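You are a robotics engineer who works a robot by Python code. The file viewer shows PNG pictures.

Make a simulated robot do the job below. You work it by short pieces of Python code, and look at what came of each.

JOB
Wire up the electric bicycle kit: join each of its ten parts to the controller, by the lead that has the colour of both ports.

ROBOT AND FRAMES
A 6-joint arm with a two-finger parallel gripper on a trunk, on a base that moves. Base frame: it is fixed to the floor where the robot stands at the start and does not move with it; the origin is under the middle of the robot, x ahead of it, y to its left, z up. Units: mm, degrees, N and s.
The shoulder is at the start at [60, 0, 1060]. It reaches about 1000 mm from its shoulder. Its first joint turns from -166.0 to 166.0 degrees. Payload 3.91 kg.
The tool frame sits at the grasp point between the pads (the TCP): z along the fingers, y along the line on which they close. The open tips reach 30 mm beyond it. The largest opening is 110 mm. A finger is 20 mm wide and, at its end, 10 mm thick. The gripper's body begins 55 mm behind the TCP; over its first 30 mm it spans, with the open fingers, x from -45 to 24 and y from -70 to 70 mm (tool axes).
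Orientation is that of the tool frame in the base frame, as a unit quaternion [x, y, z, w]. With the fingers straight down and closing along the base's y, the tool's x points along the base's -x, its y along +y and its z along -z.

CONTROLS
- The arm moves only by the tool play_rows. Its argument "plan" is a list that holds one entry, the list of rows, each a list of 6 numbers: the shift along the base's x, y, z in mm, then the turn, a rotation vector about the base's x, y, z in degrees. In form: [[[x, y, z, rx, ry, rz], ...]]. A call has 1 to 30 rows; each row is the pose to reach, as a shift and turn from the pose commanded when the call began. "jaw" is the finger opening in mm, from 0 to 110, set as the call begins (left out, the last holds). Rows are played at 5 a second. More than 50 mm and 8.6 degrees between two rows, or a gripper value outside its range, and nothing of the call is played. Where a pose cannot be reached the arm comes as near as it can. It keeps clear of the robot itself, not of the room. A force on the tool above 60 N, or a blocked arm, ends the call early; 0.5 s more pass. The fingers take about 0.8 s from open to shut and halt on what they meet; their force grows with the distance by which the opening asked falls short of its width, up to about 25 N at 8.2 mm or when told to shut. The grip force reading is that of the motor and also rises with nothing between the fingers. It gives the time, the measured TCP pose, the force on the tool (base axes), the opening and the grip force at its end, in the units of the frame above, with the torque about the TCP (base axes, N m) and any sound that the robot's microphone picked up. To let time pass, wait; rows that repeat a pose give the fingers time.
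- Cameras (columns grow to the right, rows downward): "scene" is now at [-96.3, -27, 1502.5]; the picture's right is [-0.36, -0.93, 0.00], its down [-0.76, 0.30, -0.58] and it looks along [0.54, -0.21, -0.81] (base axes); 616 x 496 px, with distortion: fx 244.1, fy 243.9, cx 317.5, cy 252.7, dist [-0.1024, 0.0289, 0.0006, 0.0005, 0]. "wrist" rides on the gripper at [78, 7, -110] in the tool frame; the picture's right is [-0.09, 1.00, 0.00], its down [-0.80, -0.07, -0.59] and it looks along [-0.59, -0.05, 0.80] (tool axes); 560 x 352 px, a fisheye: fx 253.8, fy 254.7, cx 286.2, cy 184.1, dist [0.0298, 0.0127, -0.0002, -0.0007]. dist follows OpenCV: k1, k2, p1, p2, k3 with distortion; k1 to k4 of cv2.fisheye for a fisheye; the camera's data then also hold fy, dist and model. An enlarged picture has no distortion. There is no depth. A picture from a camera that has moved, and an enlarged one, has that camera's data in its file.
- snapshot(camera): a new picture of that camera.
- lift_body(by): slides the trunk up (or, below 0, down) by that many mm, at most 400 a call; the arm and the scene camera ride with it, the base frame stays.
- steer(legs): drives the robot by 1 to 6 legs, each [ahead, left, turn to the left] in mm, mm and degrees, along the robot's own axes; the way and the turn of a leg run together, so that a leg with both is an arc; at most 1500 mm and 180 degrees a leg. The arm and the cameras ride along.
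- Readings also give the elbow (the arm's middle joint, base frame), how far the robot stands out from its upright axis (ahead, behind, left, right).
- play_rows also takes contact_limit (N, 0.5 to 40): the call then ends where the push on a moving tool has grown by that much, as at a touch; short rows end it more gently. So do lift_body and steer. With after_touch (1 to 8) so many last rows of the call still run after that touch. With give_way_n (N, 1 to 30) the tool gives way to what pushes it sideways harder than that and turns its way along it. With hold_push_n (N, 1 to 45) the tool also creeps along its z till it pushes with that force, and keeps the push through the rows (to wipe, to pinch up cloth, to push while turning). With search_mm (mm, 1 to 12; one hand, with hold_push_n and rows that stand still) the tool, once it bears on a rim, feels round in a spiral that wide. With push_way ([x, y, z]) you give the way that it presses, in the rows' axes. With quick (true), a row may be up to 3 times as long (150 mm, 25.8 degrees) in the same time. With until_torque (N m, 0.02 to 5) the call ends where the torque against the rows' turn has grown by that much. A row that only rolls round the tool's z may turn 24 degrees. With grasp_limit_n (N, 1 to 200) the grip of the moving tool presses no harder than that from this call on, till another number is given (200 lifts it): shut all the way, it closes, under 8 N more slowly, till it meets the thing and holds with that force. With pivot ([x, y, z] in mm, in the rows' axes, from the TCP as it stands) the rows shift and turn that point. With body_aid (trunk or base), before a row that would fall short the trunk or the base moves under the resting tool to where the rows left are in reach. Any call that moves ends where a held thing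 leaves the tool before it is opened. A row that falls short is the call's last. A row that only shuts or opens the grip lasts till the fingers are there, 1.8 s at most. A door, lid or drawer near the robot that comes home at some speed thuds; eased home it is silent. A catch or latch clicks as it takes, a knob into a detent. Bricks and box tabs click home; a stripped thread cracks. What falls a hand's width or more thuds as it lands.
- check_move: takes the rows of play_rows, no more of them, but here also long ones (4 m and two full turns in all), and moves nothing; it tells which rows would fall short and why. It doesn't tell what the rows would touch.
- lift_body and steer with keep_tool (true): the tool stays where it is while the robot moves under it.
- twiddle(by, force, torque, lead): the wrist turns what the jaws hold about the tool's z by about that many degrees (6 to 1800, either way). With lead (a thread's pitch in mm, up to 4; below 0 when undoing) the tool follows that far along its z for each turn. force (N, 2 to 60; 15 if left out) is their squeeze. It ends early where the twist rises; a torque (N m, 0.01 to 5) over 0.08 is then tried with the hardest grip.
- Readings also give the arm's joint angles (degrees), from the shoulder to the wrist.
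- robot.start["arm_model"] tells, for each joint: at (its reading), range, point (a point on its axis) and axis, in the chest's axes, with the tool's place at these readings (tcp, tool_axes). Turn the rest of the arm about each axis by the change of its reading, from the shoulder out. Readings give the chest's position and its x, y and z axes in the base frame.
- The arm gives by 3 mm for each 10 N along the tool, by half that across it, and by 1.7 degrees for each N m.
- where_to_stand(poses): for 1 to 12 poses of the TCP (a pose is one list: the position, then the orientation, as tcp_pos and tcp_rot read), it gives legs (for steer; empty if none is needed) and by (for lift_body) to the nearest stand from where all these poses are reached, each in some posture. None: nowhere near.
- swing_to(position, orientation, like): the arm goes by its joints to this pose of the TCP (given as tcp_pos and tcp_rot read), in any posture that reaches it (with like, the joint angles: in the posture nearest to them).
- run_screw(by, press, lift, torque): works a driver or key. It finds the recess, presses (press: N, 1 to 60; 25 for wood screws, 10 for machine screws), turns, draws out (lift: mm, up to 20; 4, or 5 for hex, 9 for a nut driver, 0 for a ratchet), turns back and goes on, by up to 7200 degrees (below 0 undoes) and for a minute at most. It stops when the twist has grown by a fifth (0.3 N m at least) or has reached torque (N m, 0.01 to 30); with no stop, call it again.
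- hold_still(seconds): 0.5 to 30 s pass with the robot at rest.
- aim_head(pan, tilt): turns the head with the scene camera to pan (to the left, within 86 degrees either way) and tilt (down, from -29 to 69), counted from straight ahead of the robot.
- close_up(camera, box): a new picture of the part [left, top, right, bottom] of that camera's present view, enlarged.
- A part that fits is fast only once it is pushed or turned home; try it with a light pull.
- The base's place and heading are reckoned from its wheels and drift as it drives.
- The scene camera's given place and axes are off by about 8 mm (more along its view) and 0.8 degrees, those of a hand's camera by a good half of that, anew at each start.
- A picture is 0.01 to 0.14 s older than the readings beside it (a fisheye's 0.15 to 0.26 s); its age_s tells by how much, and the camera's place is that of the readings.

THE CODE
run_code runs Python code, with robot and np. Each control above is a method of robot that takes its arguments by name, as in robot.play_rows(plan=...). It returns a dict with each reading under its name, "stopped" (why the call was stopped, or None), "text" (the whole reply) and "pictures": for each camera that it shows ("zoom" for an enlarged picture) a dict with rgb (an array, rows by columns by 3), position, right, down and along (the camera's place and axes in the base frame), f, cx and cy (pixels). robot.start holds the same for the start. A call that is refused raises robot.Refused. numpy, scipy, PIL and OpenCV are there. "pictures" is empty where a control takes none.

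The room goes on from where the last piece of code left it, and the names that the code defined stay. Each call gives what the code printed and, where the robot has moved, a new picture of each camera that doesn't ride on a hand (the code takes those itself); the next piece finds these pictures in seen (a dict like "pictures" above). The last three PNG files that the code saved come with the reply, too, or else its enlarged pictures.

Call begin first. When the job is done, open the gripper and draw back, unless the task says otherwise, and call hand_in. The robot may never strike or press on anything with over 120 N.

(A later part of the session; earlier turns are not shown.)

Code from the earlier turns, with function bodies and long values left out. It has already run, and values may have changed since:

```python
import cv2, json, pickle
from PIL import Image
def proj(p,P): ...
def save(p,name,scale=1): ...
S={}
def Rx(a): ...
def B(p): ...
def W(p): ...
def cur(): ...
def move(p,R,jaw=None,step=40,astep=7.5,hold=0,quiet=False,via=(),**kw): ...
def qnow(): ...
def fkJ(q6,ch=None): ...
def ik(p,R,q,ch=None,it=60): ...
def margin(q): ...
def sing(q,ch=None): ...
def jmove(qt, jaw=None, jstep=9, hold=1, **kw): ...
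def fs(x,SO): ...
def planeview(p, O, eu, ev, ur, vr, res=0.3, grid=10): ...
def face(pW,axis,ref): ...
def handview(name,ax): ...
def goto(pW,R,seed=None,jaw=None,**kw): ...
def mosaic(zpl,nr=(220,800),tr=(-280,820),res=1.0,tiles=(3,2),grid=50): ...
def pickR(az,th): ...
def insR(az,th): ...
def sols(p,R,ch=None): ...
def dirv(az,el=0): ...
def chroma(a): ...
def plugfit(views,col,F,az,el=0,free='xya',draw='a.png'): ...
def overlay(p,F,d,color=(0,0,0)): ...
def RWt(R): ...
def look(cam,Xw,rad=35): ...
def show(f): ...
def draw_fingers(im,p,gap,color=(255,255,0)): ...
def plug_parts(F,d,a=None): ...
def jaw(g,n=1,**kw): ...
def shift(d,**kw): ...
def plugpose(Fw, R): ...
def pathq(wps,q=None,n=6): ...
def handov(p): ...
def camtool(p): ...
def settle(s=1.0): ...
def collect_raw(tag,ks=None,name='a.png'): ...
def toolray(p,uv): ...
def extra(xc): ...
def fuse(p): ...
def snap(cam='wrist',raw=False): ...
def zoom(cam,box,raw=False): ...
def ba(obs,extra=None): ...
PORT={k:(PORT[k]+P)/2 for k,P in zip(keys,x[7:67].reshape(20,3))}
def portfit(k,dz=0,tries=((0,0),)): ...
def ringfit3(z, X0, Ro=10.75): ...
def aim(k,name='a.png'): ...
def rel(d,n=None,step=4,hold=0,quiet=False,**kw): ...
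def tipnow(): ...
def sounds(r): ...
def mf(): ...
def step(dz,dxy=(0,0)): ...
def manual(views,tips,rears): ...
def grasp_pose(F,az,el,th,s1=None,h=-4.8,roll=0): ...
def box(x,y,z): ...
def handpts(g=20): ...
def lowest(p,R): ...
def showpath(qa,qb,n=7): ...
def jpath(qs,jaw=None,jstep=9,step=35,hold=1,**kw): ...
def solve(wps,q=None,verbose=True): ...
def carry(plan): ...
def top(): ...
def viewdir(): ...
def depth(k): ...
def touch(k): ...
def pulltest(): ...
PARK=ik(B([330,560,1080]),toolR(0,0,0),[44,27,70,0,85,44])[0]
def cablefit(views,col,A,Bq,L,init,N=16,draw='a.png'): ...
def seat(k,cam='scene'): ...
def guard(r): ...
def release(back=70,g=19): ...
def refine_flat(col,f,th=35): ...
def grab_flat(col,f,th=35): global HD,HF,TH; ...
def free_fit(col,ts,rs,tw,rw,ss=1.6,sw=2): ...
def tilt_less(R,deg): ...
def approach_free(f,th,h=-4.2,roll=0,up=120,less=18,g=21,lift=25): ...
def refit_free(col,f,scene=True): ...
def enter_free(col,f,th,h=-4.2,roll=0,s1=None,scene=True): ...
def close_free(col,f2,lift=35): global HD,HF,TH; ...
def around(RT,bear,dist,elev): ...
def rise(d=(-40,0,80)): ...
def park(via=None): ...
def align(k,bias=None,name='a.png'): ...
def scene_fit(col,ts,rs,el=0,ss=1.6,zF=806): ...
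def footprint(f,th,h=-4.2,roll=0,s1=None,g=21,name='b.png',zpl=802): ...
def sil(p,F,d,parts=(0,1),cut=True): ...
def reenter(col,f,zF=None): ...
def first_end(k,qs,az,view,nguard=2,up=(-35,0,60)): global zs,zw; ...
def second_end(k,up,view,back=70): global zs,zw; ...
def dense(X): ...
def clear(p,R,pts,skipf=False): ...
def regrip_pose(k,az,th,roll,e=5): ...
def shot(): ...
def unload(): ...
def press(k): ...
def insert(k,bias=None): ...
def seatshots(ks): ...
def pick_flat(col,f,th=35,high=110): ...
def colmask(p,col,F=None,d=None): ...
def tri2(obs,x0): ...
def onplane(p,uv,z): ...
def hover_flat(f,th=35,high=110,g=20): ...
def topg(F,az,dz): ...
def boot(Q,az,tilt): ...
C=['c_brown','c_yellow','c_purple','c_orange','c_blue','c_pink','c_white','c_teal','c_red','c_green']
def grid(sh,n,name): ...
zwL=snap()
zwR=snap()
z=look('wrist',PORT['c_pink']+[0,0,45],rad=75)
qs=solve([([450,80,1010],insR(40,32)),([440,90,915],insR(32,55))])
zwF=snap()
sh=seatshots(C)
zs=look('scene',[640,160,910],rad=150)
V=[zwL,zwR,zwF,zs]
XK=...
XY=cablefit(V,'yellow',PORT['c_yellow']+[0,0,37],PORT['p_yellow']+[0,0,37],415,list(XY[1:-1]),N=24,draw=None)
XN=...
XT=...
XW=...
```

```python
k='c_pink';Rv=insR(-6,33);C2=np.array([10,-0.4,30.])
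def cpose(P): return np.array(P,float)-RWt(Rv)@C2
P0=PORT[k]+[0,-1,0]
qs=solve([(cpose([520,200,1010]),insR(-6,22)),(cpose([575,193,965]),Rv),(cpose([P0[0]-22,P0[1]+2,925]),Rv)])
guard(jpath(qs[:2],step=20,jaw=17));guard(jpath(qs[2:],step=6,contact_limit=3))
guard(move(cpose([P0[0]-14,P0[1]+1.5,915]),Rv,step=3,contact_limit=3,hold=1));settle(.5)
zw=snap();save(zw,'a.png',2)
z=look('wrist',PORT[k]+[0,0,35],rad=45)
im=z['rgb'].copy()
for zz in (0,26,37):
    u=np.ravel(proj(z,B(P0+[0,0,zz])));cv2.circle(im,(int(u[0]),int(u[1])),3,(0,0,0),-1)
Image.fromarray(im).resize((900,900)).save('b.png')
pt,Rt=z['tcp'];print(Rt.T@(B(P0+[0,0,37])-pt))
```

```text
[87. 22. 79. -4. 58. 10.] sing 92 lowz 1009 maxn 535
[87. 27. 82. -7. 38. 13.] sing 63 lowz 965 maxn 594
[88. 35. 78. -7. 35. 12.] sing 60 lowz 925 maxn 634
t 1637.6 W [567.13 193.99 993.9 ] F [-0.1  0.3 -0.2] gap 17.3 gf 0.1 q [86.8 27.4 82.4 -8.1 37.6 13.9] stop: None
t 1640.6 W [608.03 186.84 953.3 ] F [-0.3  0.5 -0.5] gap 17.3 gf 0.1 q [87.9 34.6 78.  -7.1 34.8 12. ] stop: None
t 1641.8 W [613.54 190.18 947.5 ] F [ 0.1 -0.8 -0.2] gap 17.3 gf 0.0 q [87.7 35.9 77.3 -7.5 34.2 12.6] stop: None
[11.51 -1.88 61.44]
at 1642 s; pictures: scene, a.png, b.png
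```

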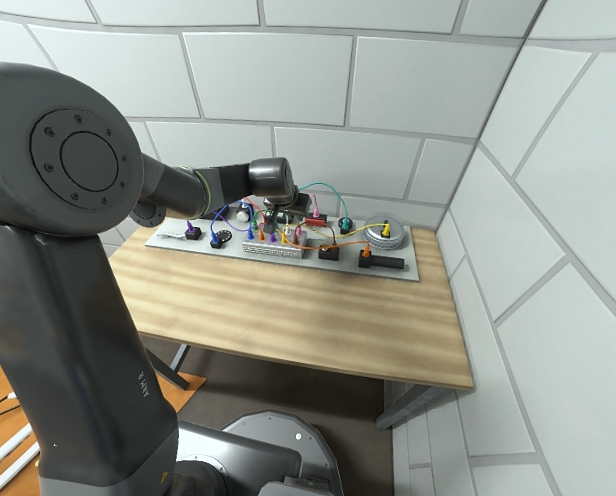

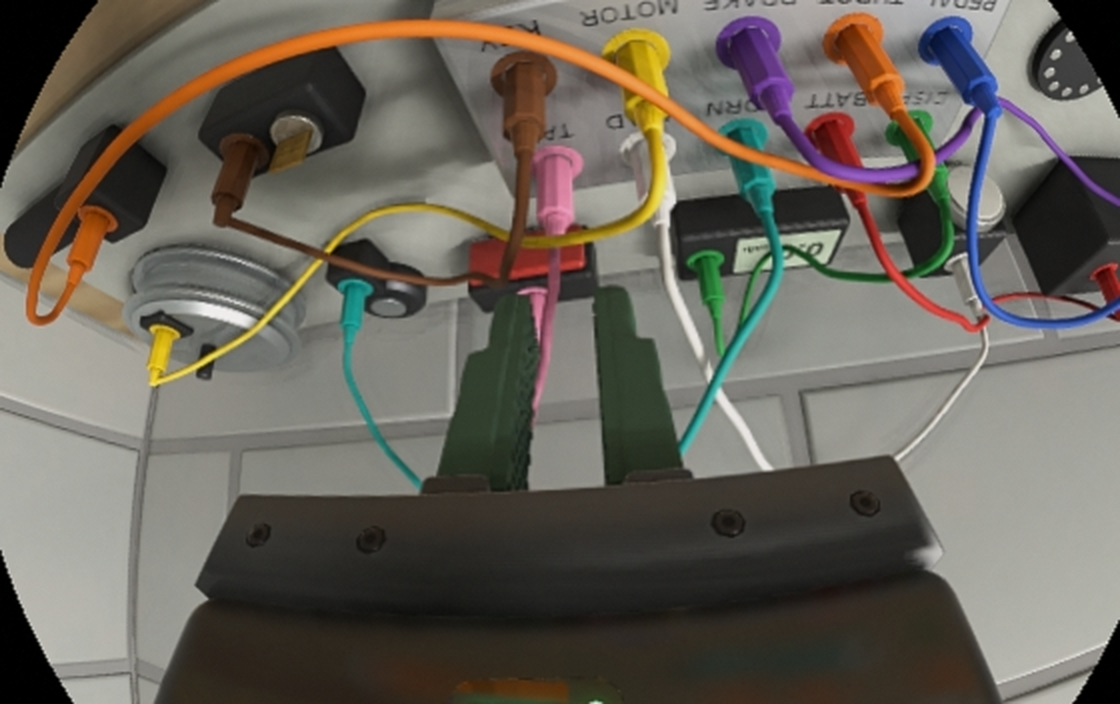

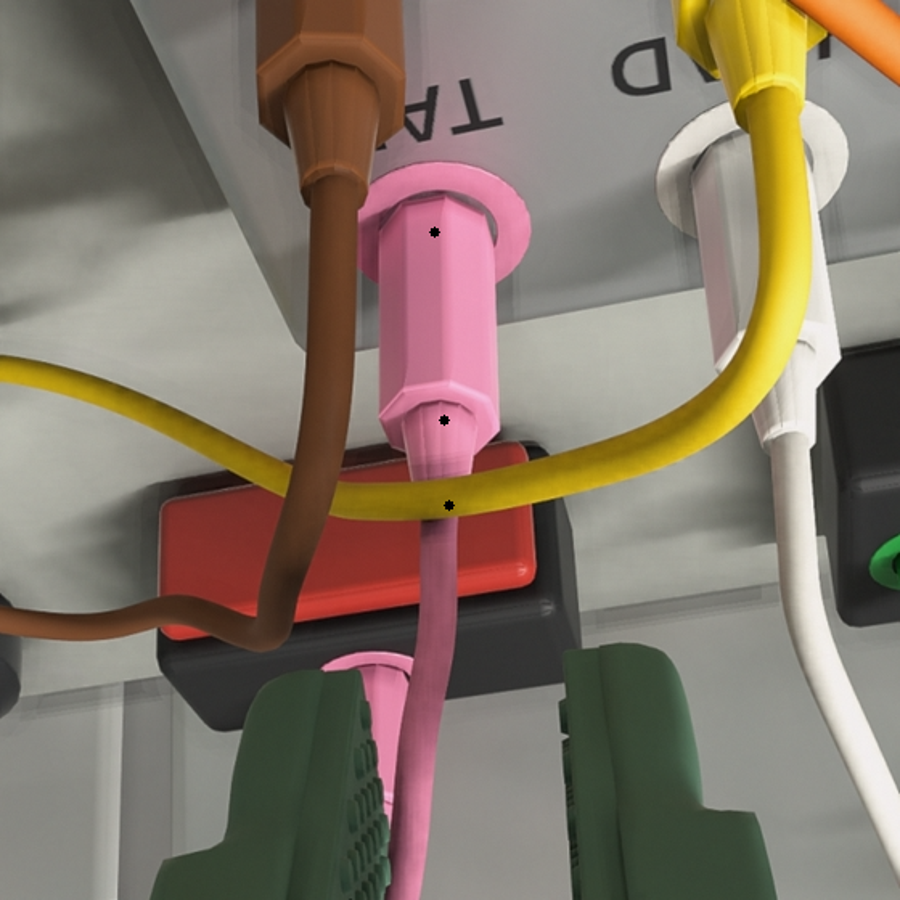

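```python
P1=P0+[0,-0.6,0]
guard(move(cpose([P1[0]-1,P1[1],885]),Rv,step=2,contact_limit=3,hold=1));settle(.5);print(mf())
def pinkview(name):
    z=look('wrist',PORT[k]+[0,0,26],rad=34);im=z['rgb'].copy()
    Image.fromarray(im).resize((840,840)).save(name);pt,Rt=z['tcp'];print('corner',W(pt+Rt@C2)-P1)
pinkview('b.png')
zw=snap();save(zw,'a.png',2)
```

```text
t 1646.3 W [628.08 186.71 914.2 ] F [-0.2  0.1  0.4] gap 17.3 gf 0.0 q [88.2 39.7 76.8 -7.6 30.4 12.5] stop: None
[0.09 0.16 0.28]
corner [-0.98  0.19 31.17]
at 1647 s; pictures: scene, b.png, a.png
```

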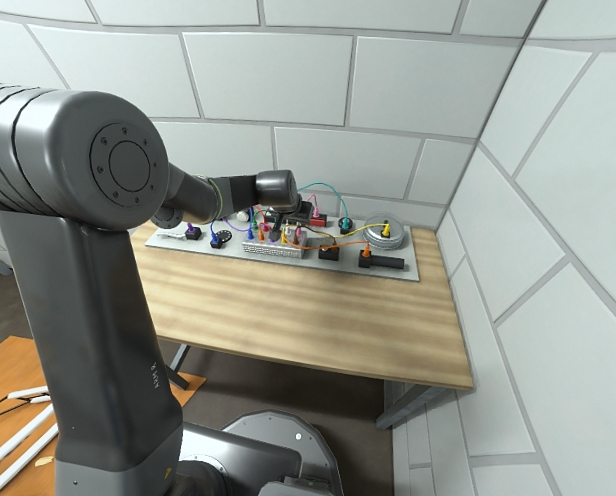

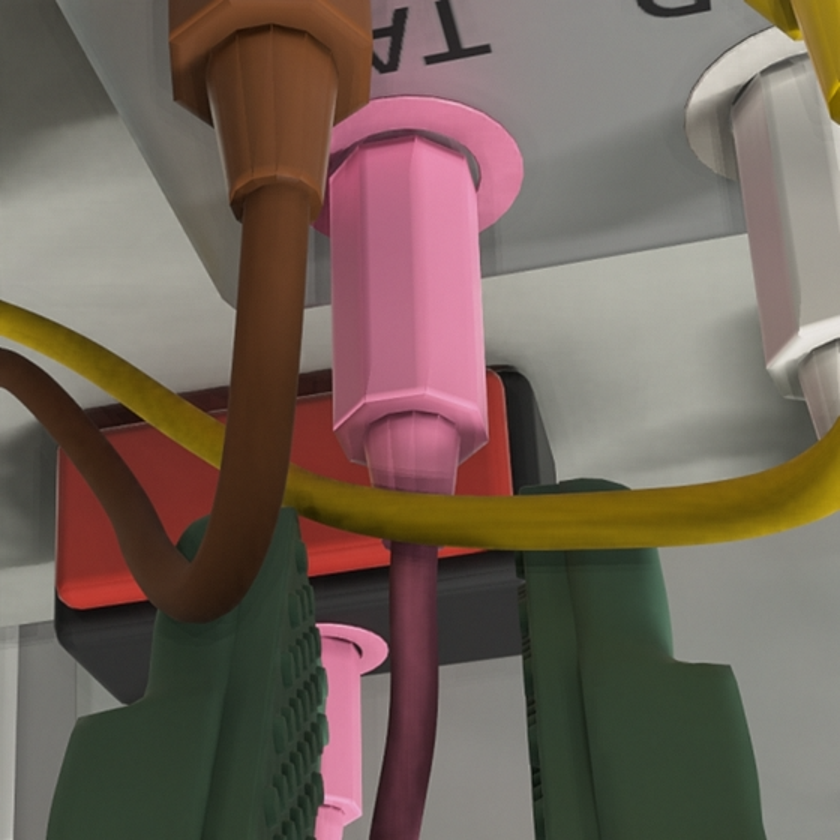

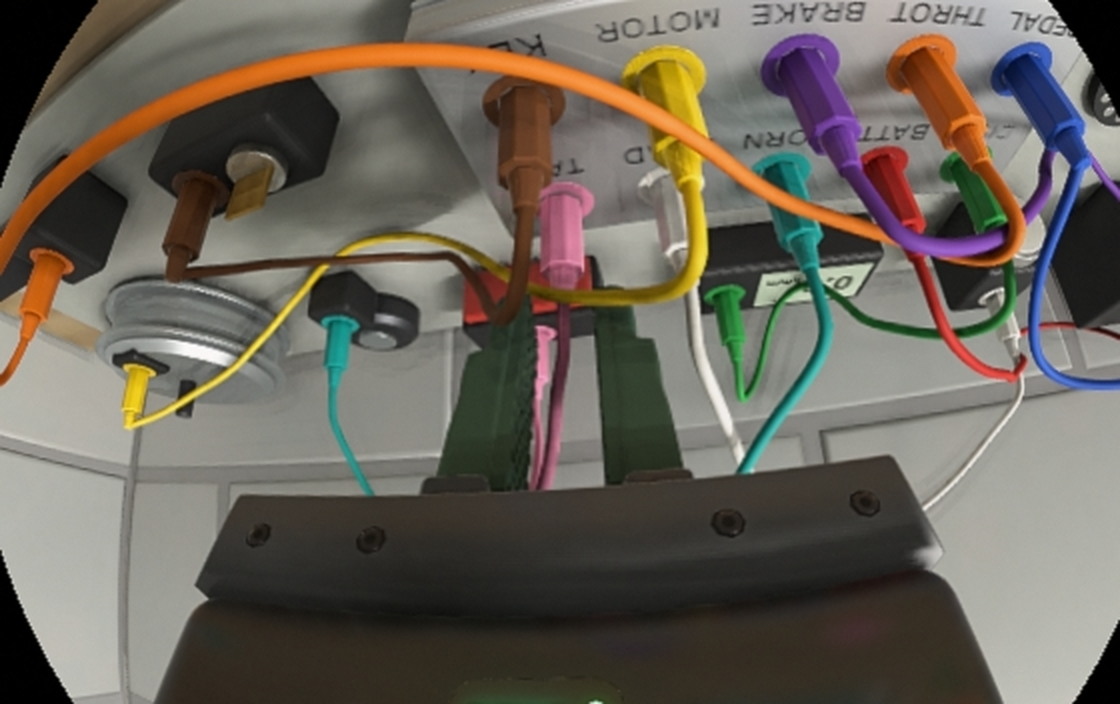

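```python
jaw(8.8,3);print(S['finger_gap'],S['grip_force'] if 'grip_force' in S else S.keys())
for i in range(12):
    r=rel([0,0,-1.5],n=1,hold=2,quiet=True);settle(.5);F=mf();pt,Rt=cur()
    print(i,'corner',(W(pt+Rt@C2)-P1).round(1),'F',F.round(1),'gap',S['finger_gap'],sounds(r))
    if F[2]>13 or np.linalg.norm(F[:2])>6: break
pinkview('b.png')
```

```text
t 1647.8 W [627.75 186.94 914.6 ] F [0.3 0.4 0.3] gap 9.8 gf 2.6 q [88.2 39.6 76.8 -7.5 30.5 12.5] stop: None
9.8 2.6
0 corner [-0.1 -0.2 31. ] F [ 0.1 -0.3  2.5] gap 9.8 []
1 corner [ 0.4 -1.  29.8] F [-0.2  0.1  2.8] gap 9.9 []
2 corner [-0.1 -1.2 30.1] F [ 0.3 -0.3  3.7] gap 10.0 []
3 corner [-0.6  0.5 28.6] F [ 0.8 -0.6  3.8] gap 10.0 []
4 corner [-1.  -0.6 28. ] F [ 0.4 -1.   6.7] gap 10.3 []
5 corner [-0.7 -0.5 27.7] F [ 0.2 -1.   8.8] gap 10.4 []
6 corner [-0.5 -2.1 27.9] F [ 0.  -0.8  9.4] gap 10.4 []
7 corner [-0.5 -2.1 27.7] F [-0.8 -1.5 12.6] gap 10.4 []
8 corner [-0.1 -1.9 27. ] F [-0.8 -0.9 15.4] gap 10.7 []
corner [ 0.11 -2.12 26.15]
at 1659 s; pictures: scene, b.png
```

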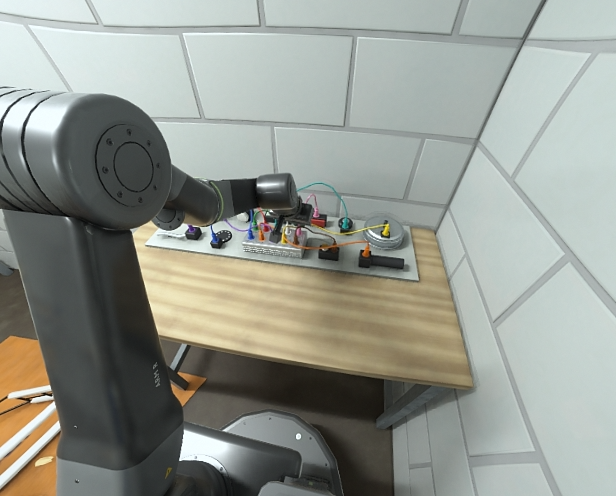

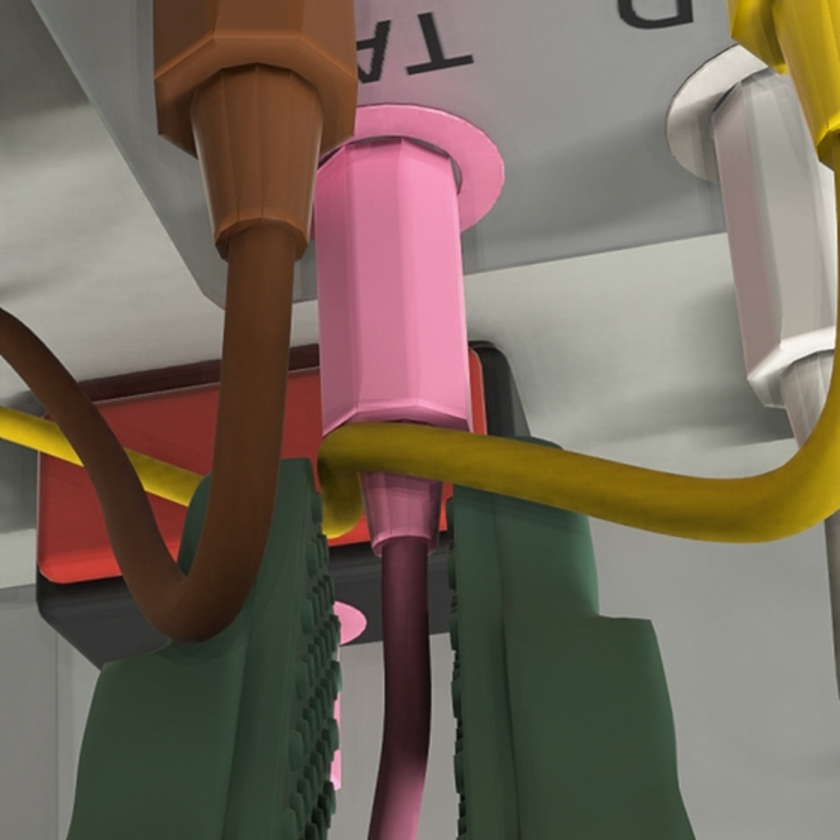

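```python
rel([0,0,5.5],n=3,hold=2);settle(.5);print(mf())
jaw(17,3);settle(.5);print(mf())
pinkview('a.png')
zt=RWt(cur()[1])[:,2]
guard(rel(-zt*14,step=1.5,contact_limit=2.5));settle(.5);print(mf())
pinkview('b.png')
```

```text
t 1659.7 W [628.64 184.37 910.4 ] F [-0.3 -1.1  6.2] gap 10.5 gf 4.5 q [88.2 40.1 77.2 -7.9 29.5 12.9] stop: None
[-0.37 -0.89  5.18]
t 1661.8 W [628.45 184.62 909.1 ] F [0.6 0.  0.1] gap 17.4 gf 0.0 q [88.2 40.1 77.1 -7.8 29.7 12.8] stop: None
[-0.05  0.42  0.37]
corner [ 0.08 -1.88 26.96]
t 1664.8 W [620.02 187.23 918.9 ] F [ 0.2 -0.9 -0.4] gap 17.4 gf 0.0 q [88.  38.5 78.3 -7.9 30.1 13. ] stop: None
[ 0.49 -0.17  0.3 ]
corner [-8.38  0.67 35.74]
at 1665 s; pictures: scene, a.png, b.png
```

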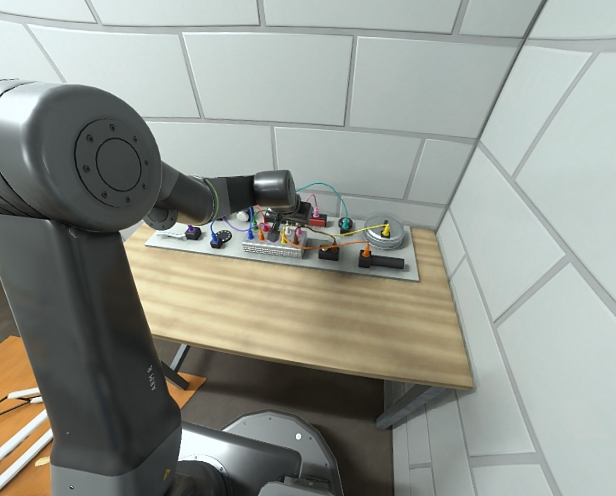

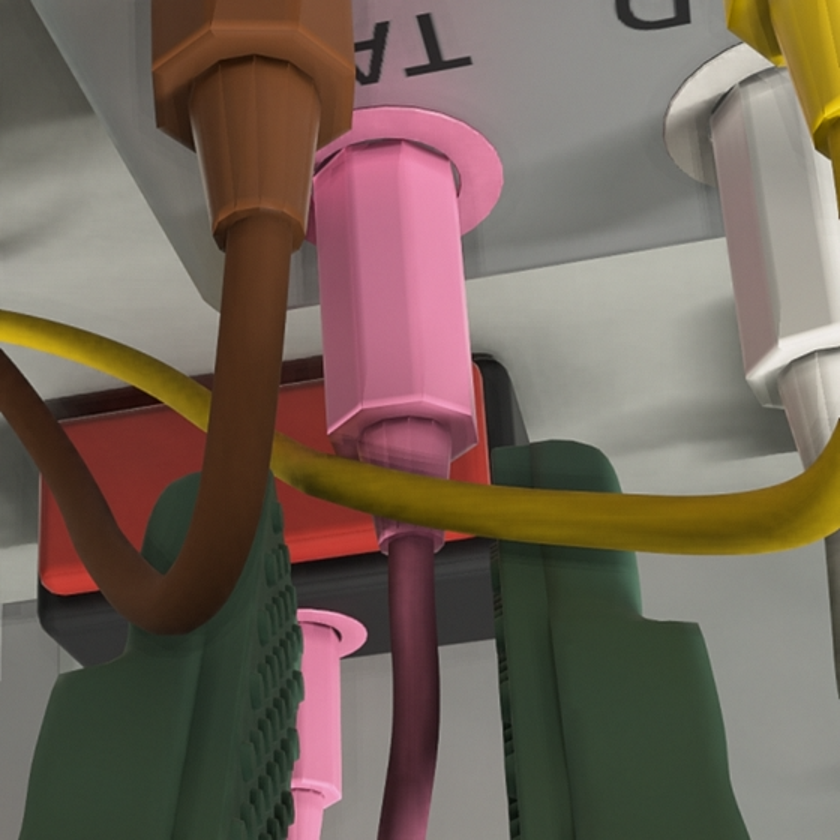

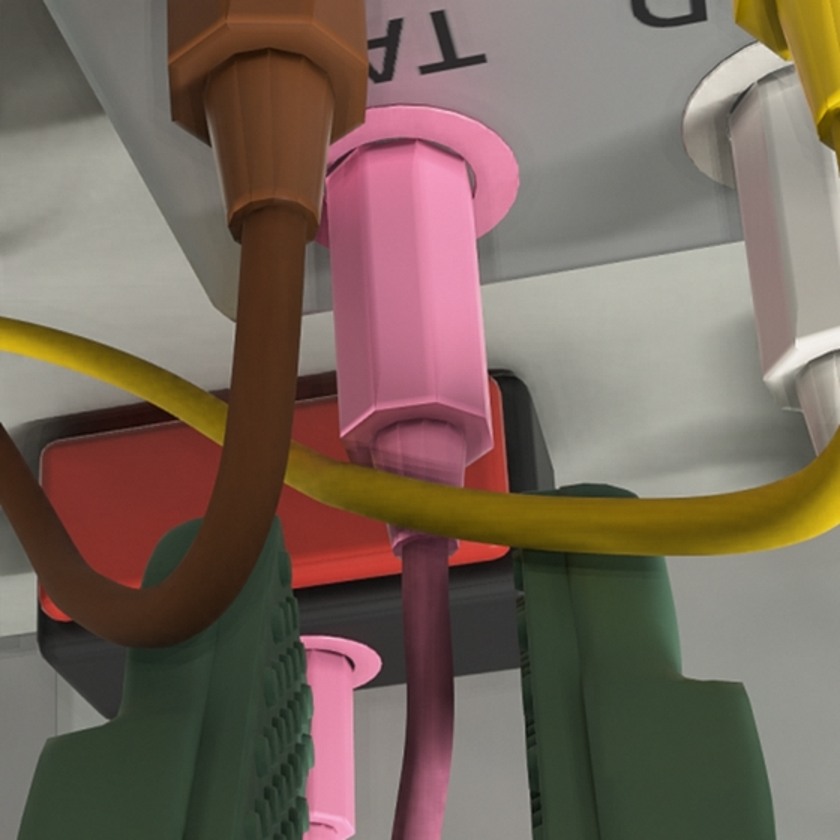

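```python
zt=RWt(cur()[1])[:,2]
guard(rel(-zt*60,step=3,contact_limit=2.5));rise((-45,0,50));settle(.5)
zw=snap();save(zw,'a.png',2)
qs=solve([([470,130,1020],insR(25,25)),([450,80,1010],insR(40,32)),([440,90,915],insR(32,55))])
guard(jpath(qs[:2],step=20));jaw(70,2);guard(jpath(qs[2:],step=10,contact_limit=4));settle(.5)
sh=seatshots(C+['p_orange','p_brown','p_yellow','p_teal','p_pink','p_green','p_blue','p_purple','p_red','p_white']);grid(sh,5,'b.png')
```

```text
t 1669.9 W [588.18 188.65 969.3 ] F [-0.5  0.7 -0.1] gap 17.4 gf 0.1 q [87.6 31.3 80.9 -7.4 34.7 12.6] stop: None
t 1673.2 W [ 543.46  188.59 1018.6 ] F [-0.2  1.5 -0.2] gap 17.4 gf 0.2 q [87.4 23.  84.1 -6.7 39.7 11.9] stop: None
[102.  20.  81.  17.  60. -44.] sing 65 lowz 983 maxn 571
[114.  23.  79.  31.  67. -74.] sing 98 lowz 979 maxn 499
[ 124.   29.   94.   68.   54. -109.] sing 86 lowz 890 maxn 482
t 1676.4 W [ 449.34   80.16 1009.6 ] F [ 0.5 -0.3 -0.7] gap 17.4 gf 0.0 q [114.   22.7  78.8  31.6  67.  -74.4] stop: None
t 1677.5 W [ 449.44   79.61 1009.9 ] F [-0.1 -0.9 -0.6] gap 70.0 gf 0.1 q [113.9  22.6  78.8  31.3  66.9 -74.3] stop: None
t 1681.8 W [437.84  90.41 913.1 ] F [ 0.2 -0.5 -0.7] gap 70.0 gf 0.0 q [ 123.5   29.1   94.    68.    54.  -108.2] stop: None
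at 1682 s; pictures: scene, a.png, b.png
```

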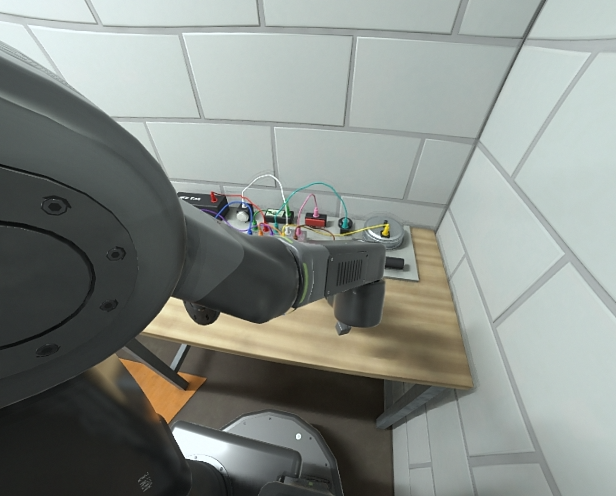

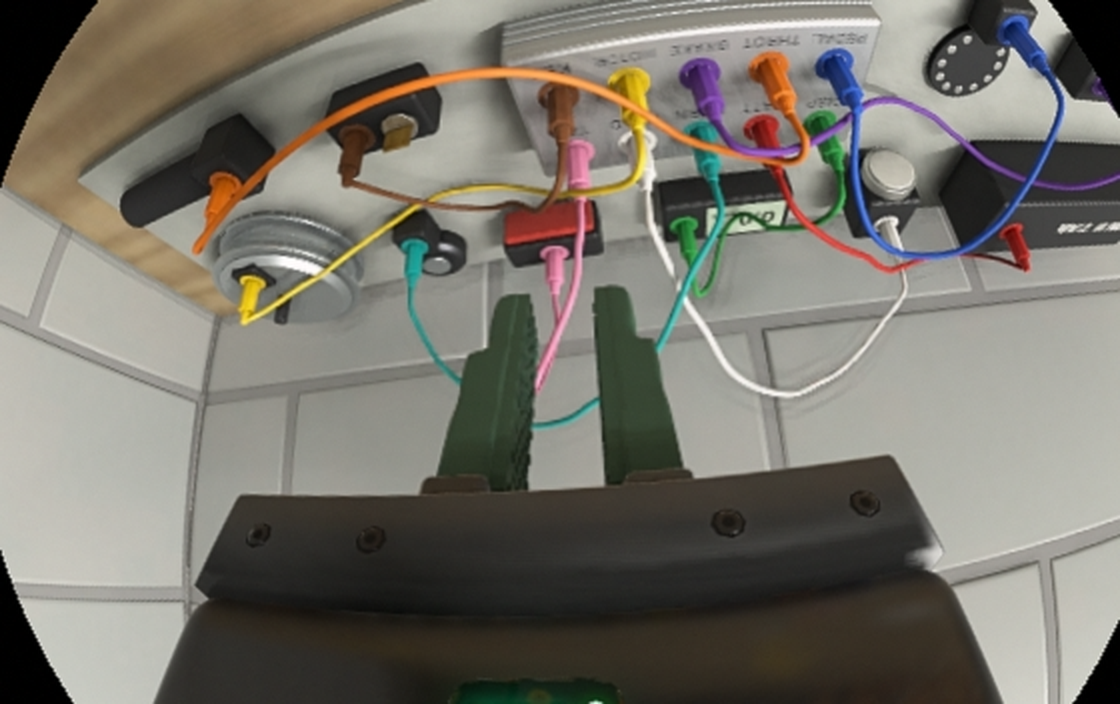

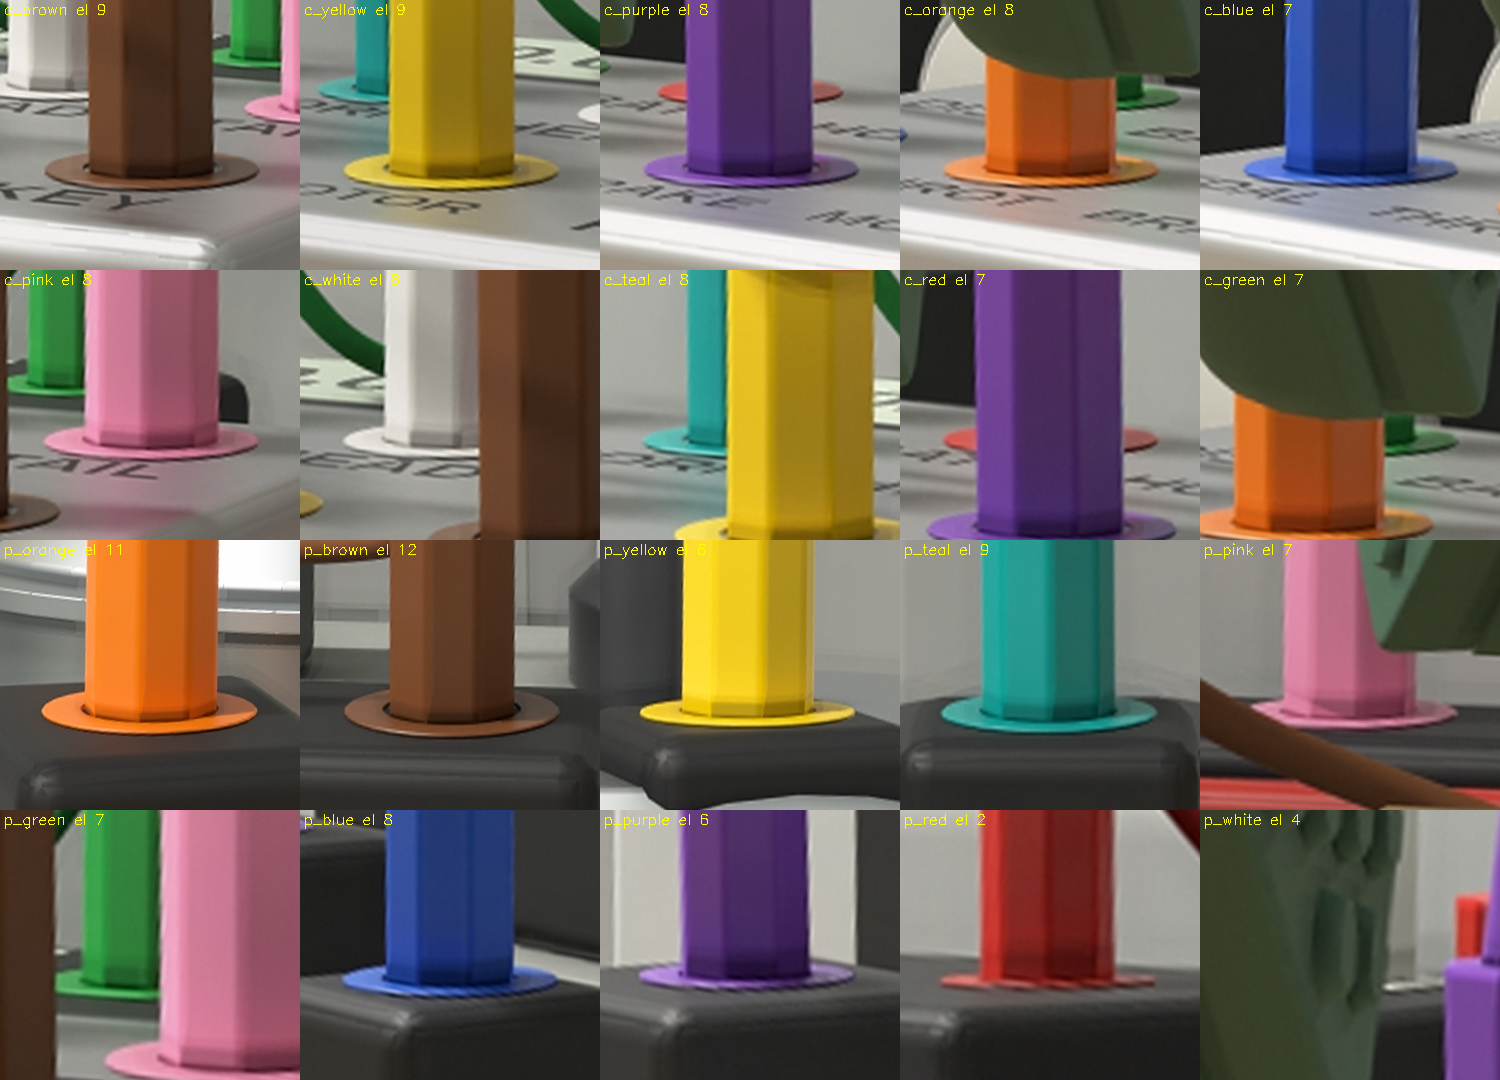

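```python
qs=solve([([440,120,1020],insR(30,28)),([470,330,1040],insR(0,20))])
guard(jpath(qs,step=20));settle(.5)
sh=seatshots(['p_white','p_green','c_red','c_green','c_teal']);grid(sh,5,'a.png')
jpath([PARK]);settle(.5)
r=robot.hold_still(seconds=3);print(r['text'][:400])
zs=look('scene',[650,230,860],rad=400);save(zs,'b.png',2.2)
```

```text
[106.  17.  84.  23.  61. -55.] sing 86 lowz 887 maxn 477
[70. 17. 84. -8. 60. 22.] sing 92 lowz 988 maxn 496
t 1686.9 W [ 468.29  331.44 1040.9 ] F [ 0.9  0.8 -0.4] gap 70.0 gf 0.1 q [69.9 17.5 83.9 -7.9 60.  22.1] stop: None
t 1689.9 W [ 328.3   560.57 1079.1 ] F [-0.6 -0.2  0.9] gap 70.0 gf 0.0 q [40.2 20.9 70.1 -0.3 89.1 49.3] stop: None
t: 1693.4
tcp_pos: [647.5, 52.6, 1079.1]
tcp_rot: [0.463, 0.886, -0.002, -0.001]
force: [0.1, 0.0, 0.2]
mean force: [-0.01, 0.23, -0.03]
torque: [0.01, 0.0, 0.0]
finger_gap: 70.0
grip_force: 0.1
joint angles: [40.2, 20.9, 0.0, 70.1, -0.3, 89.1, 49.3]
elbow: [296.2, 154.6, 1338.7]
trunk travel left (down, up): [-337.0, 203.0]
robot x, y, heading: [141.3, 129.5, 34.2]
stands out: [463.0, 280.0, 280.
at 1693 s; pictures: scene, a.png, b.png
```

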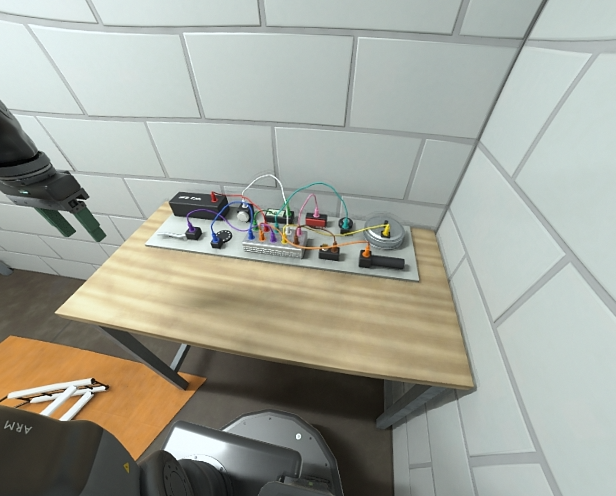

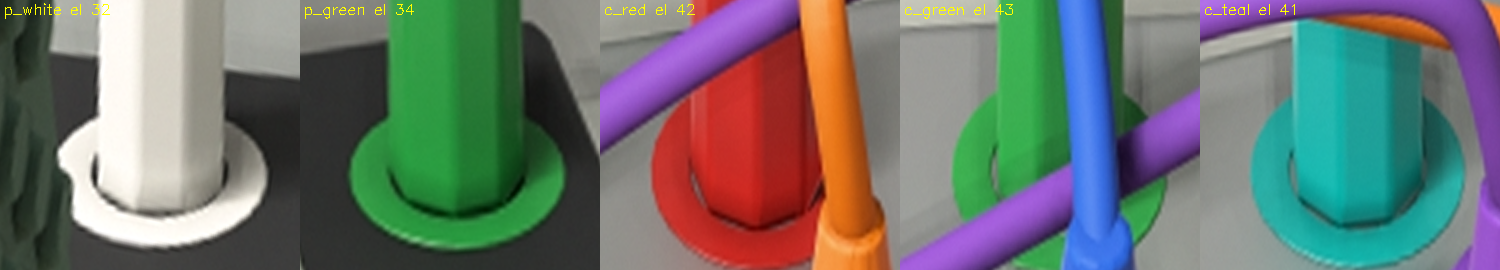

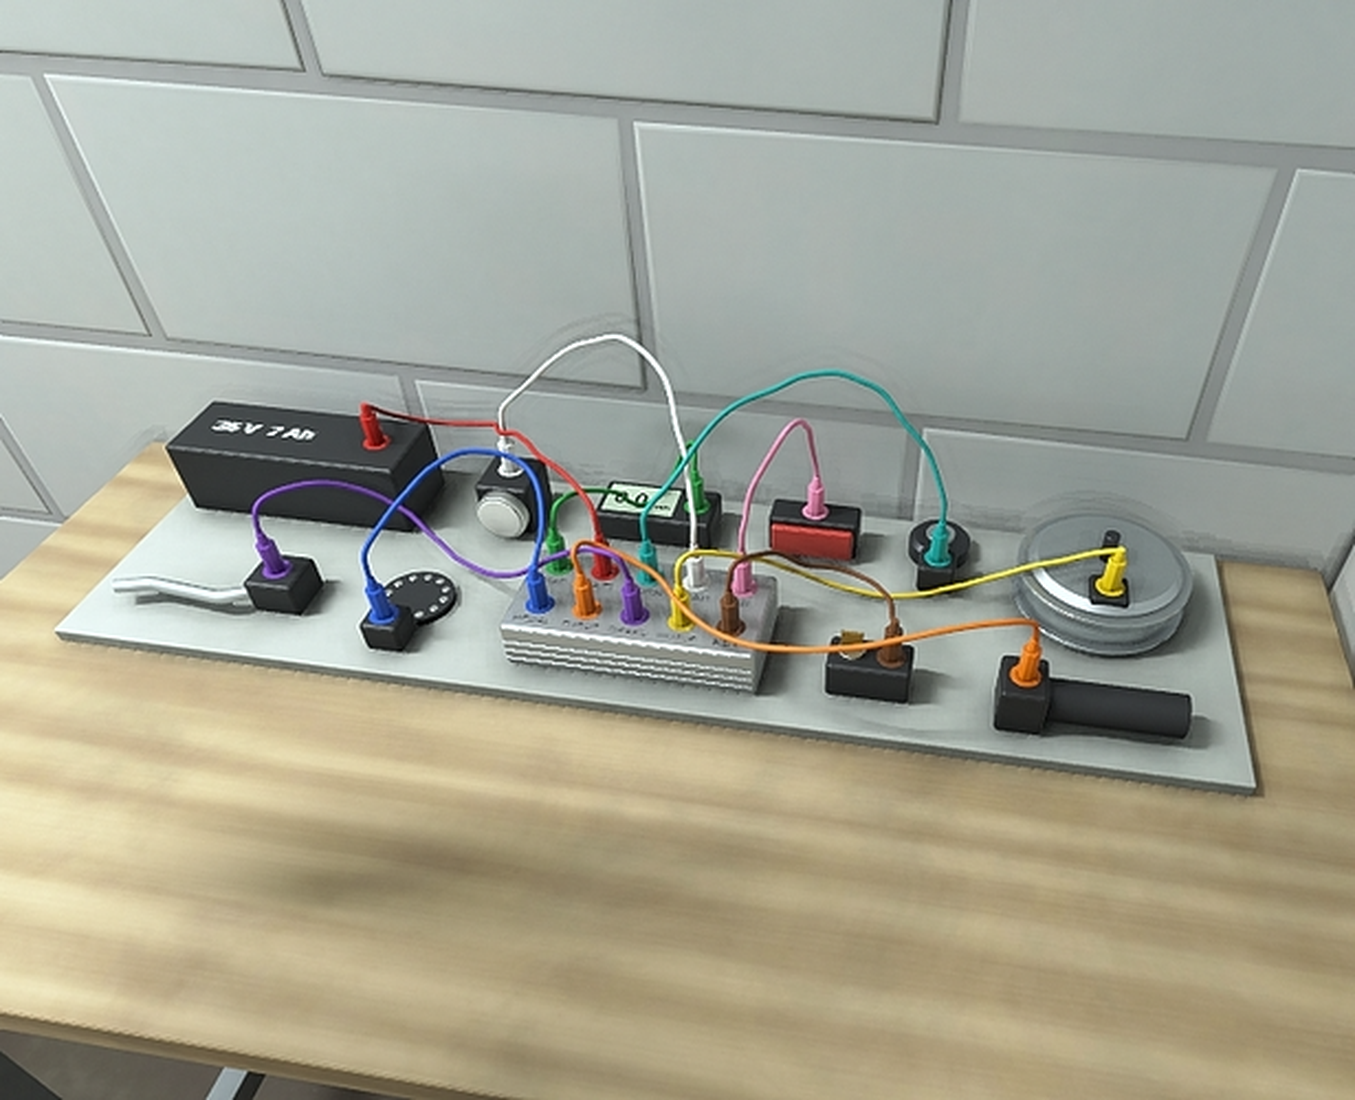

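Request:
hand_in()

```text
Handed in.
```

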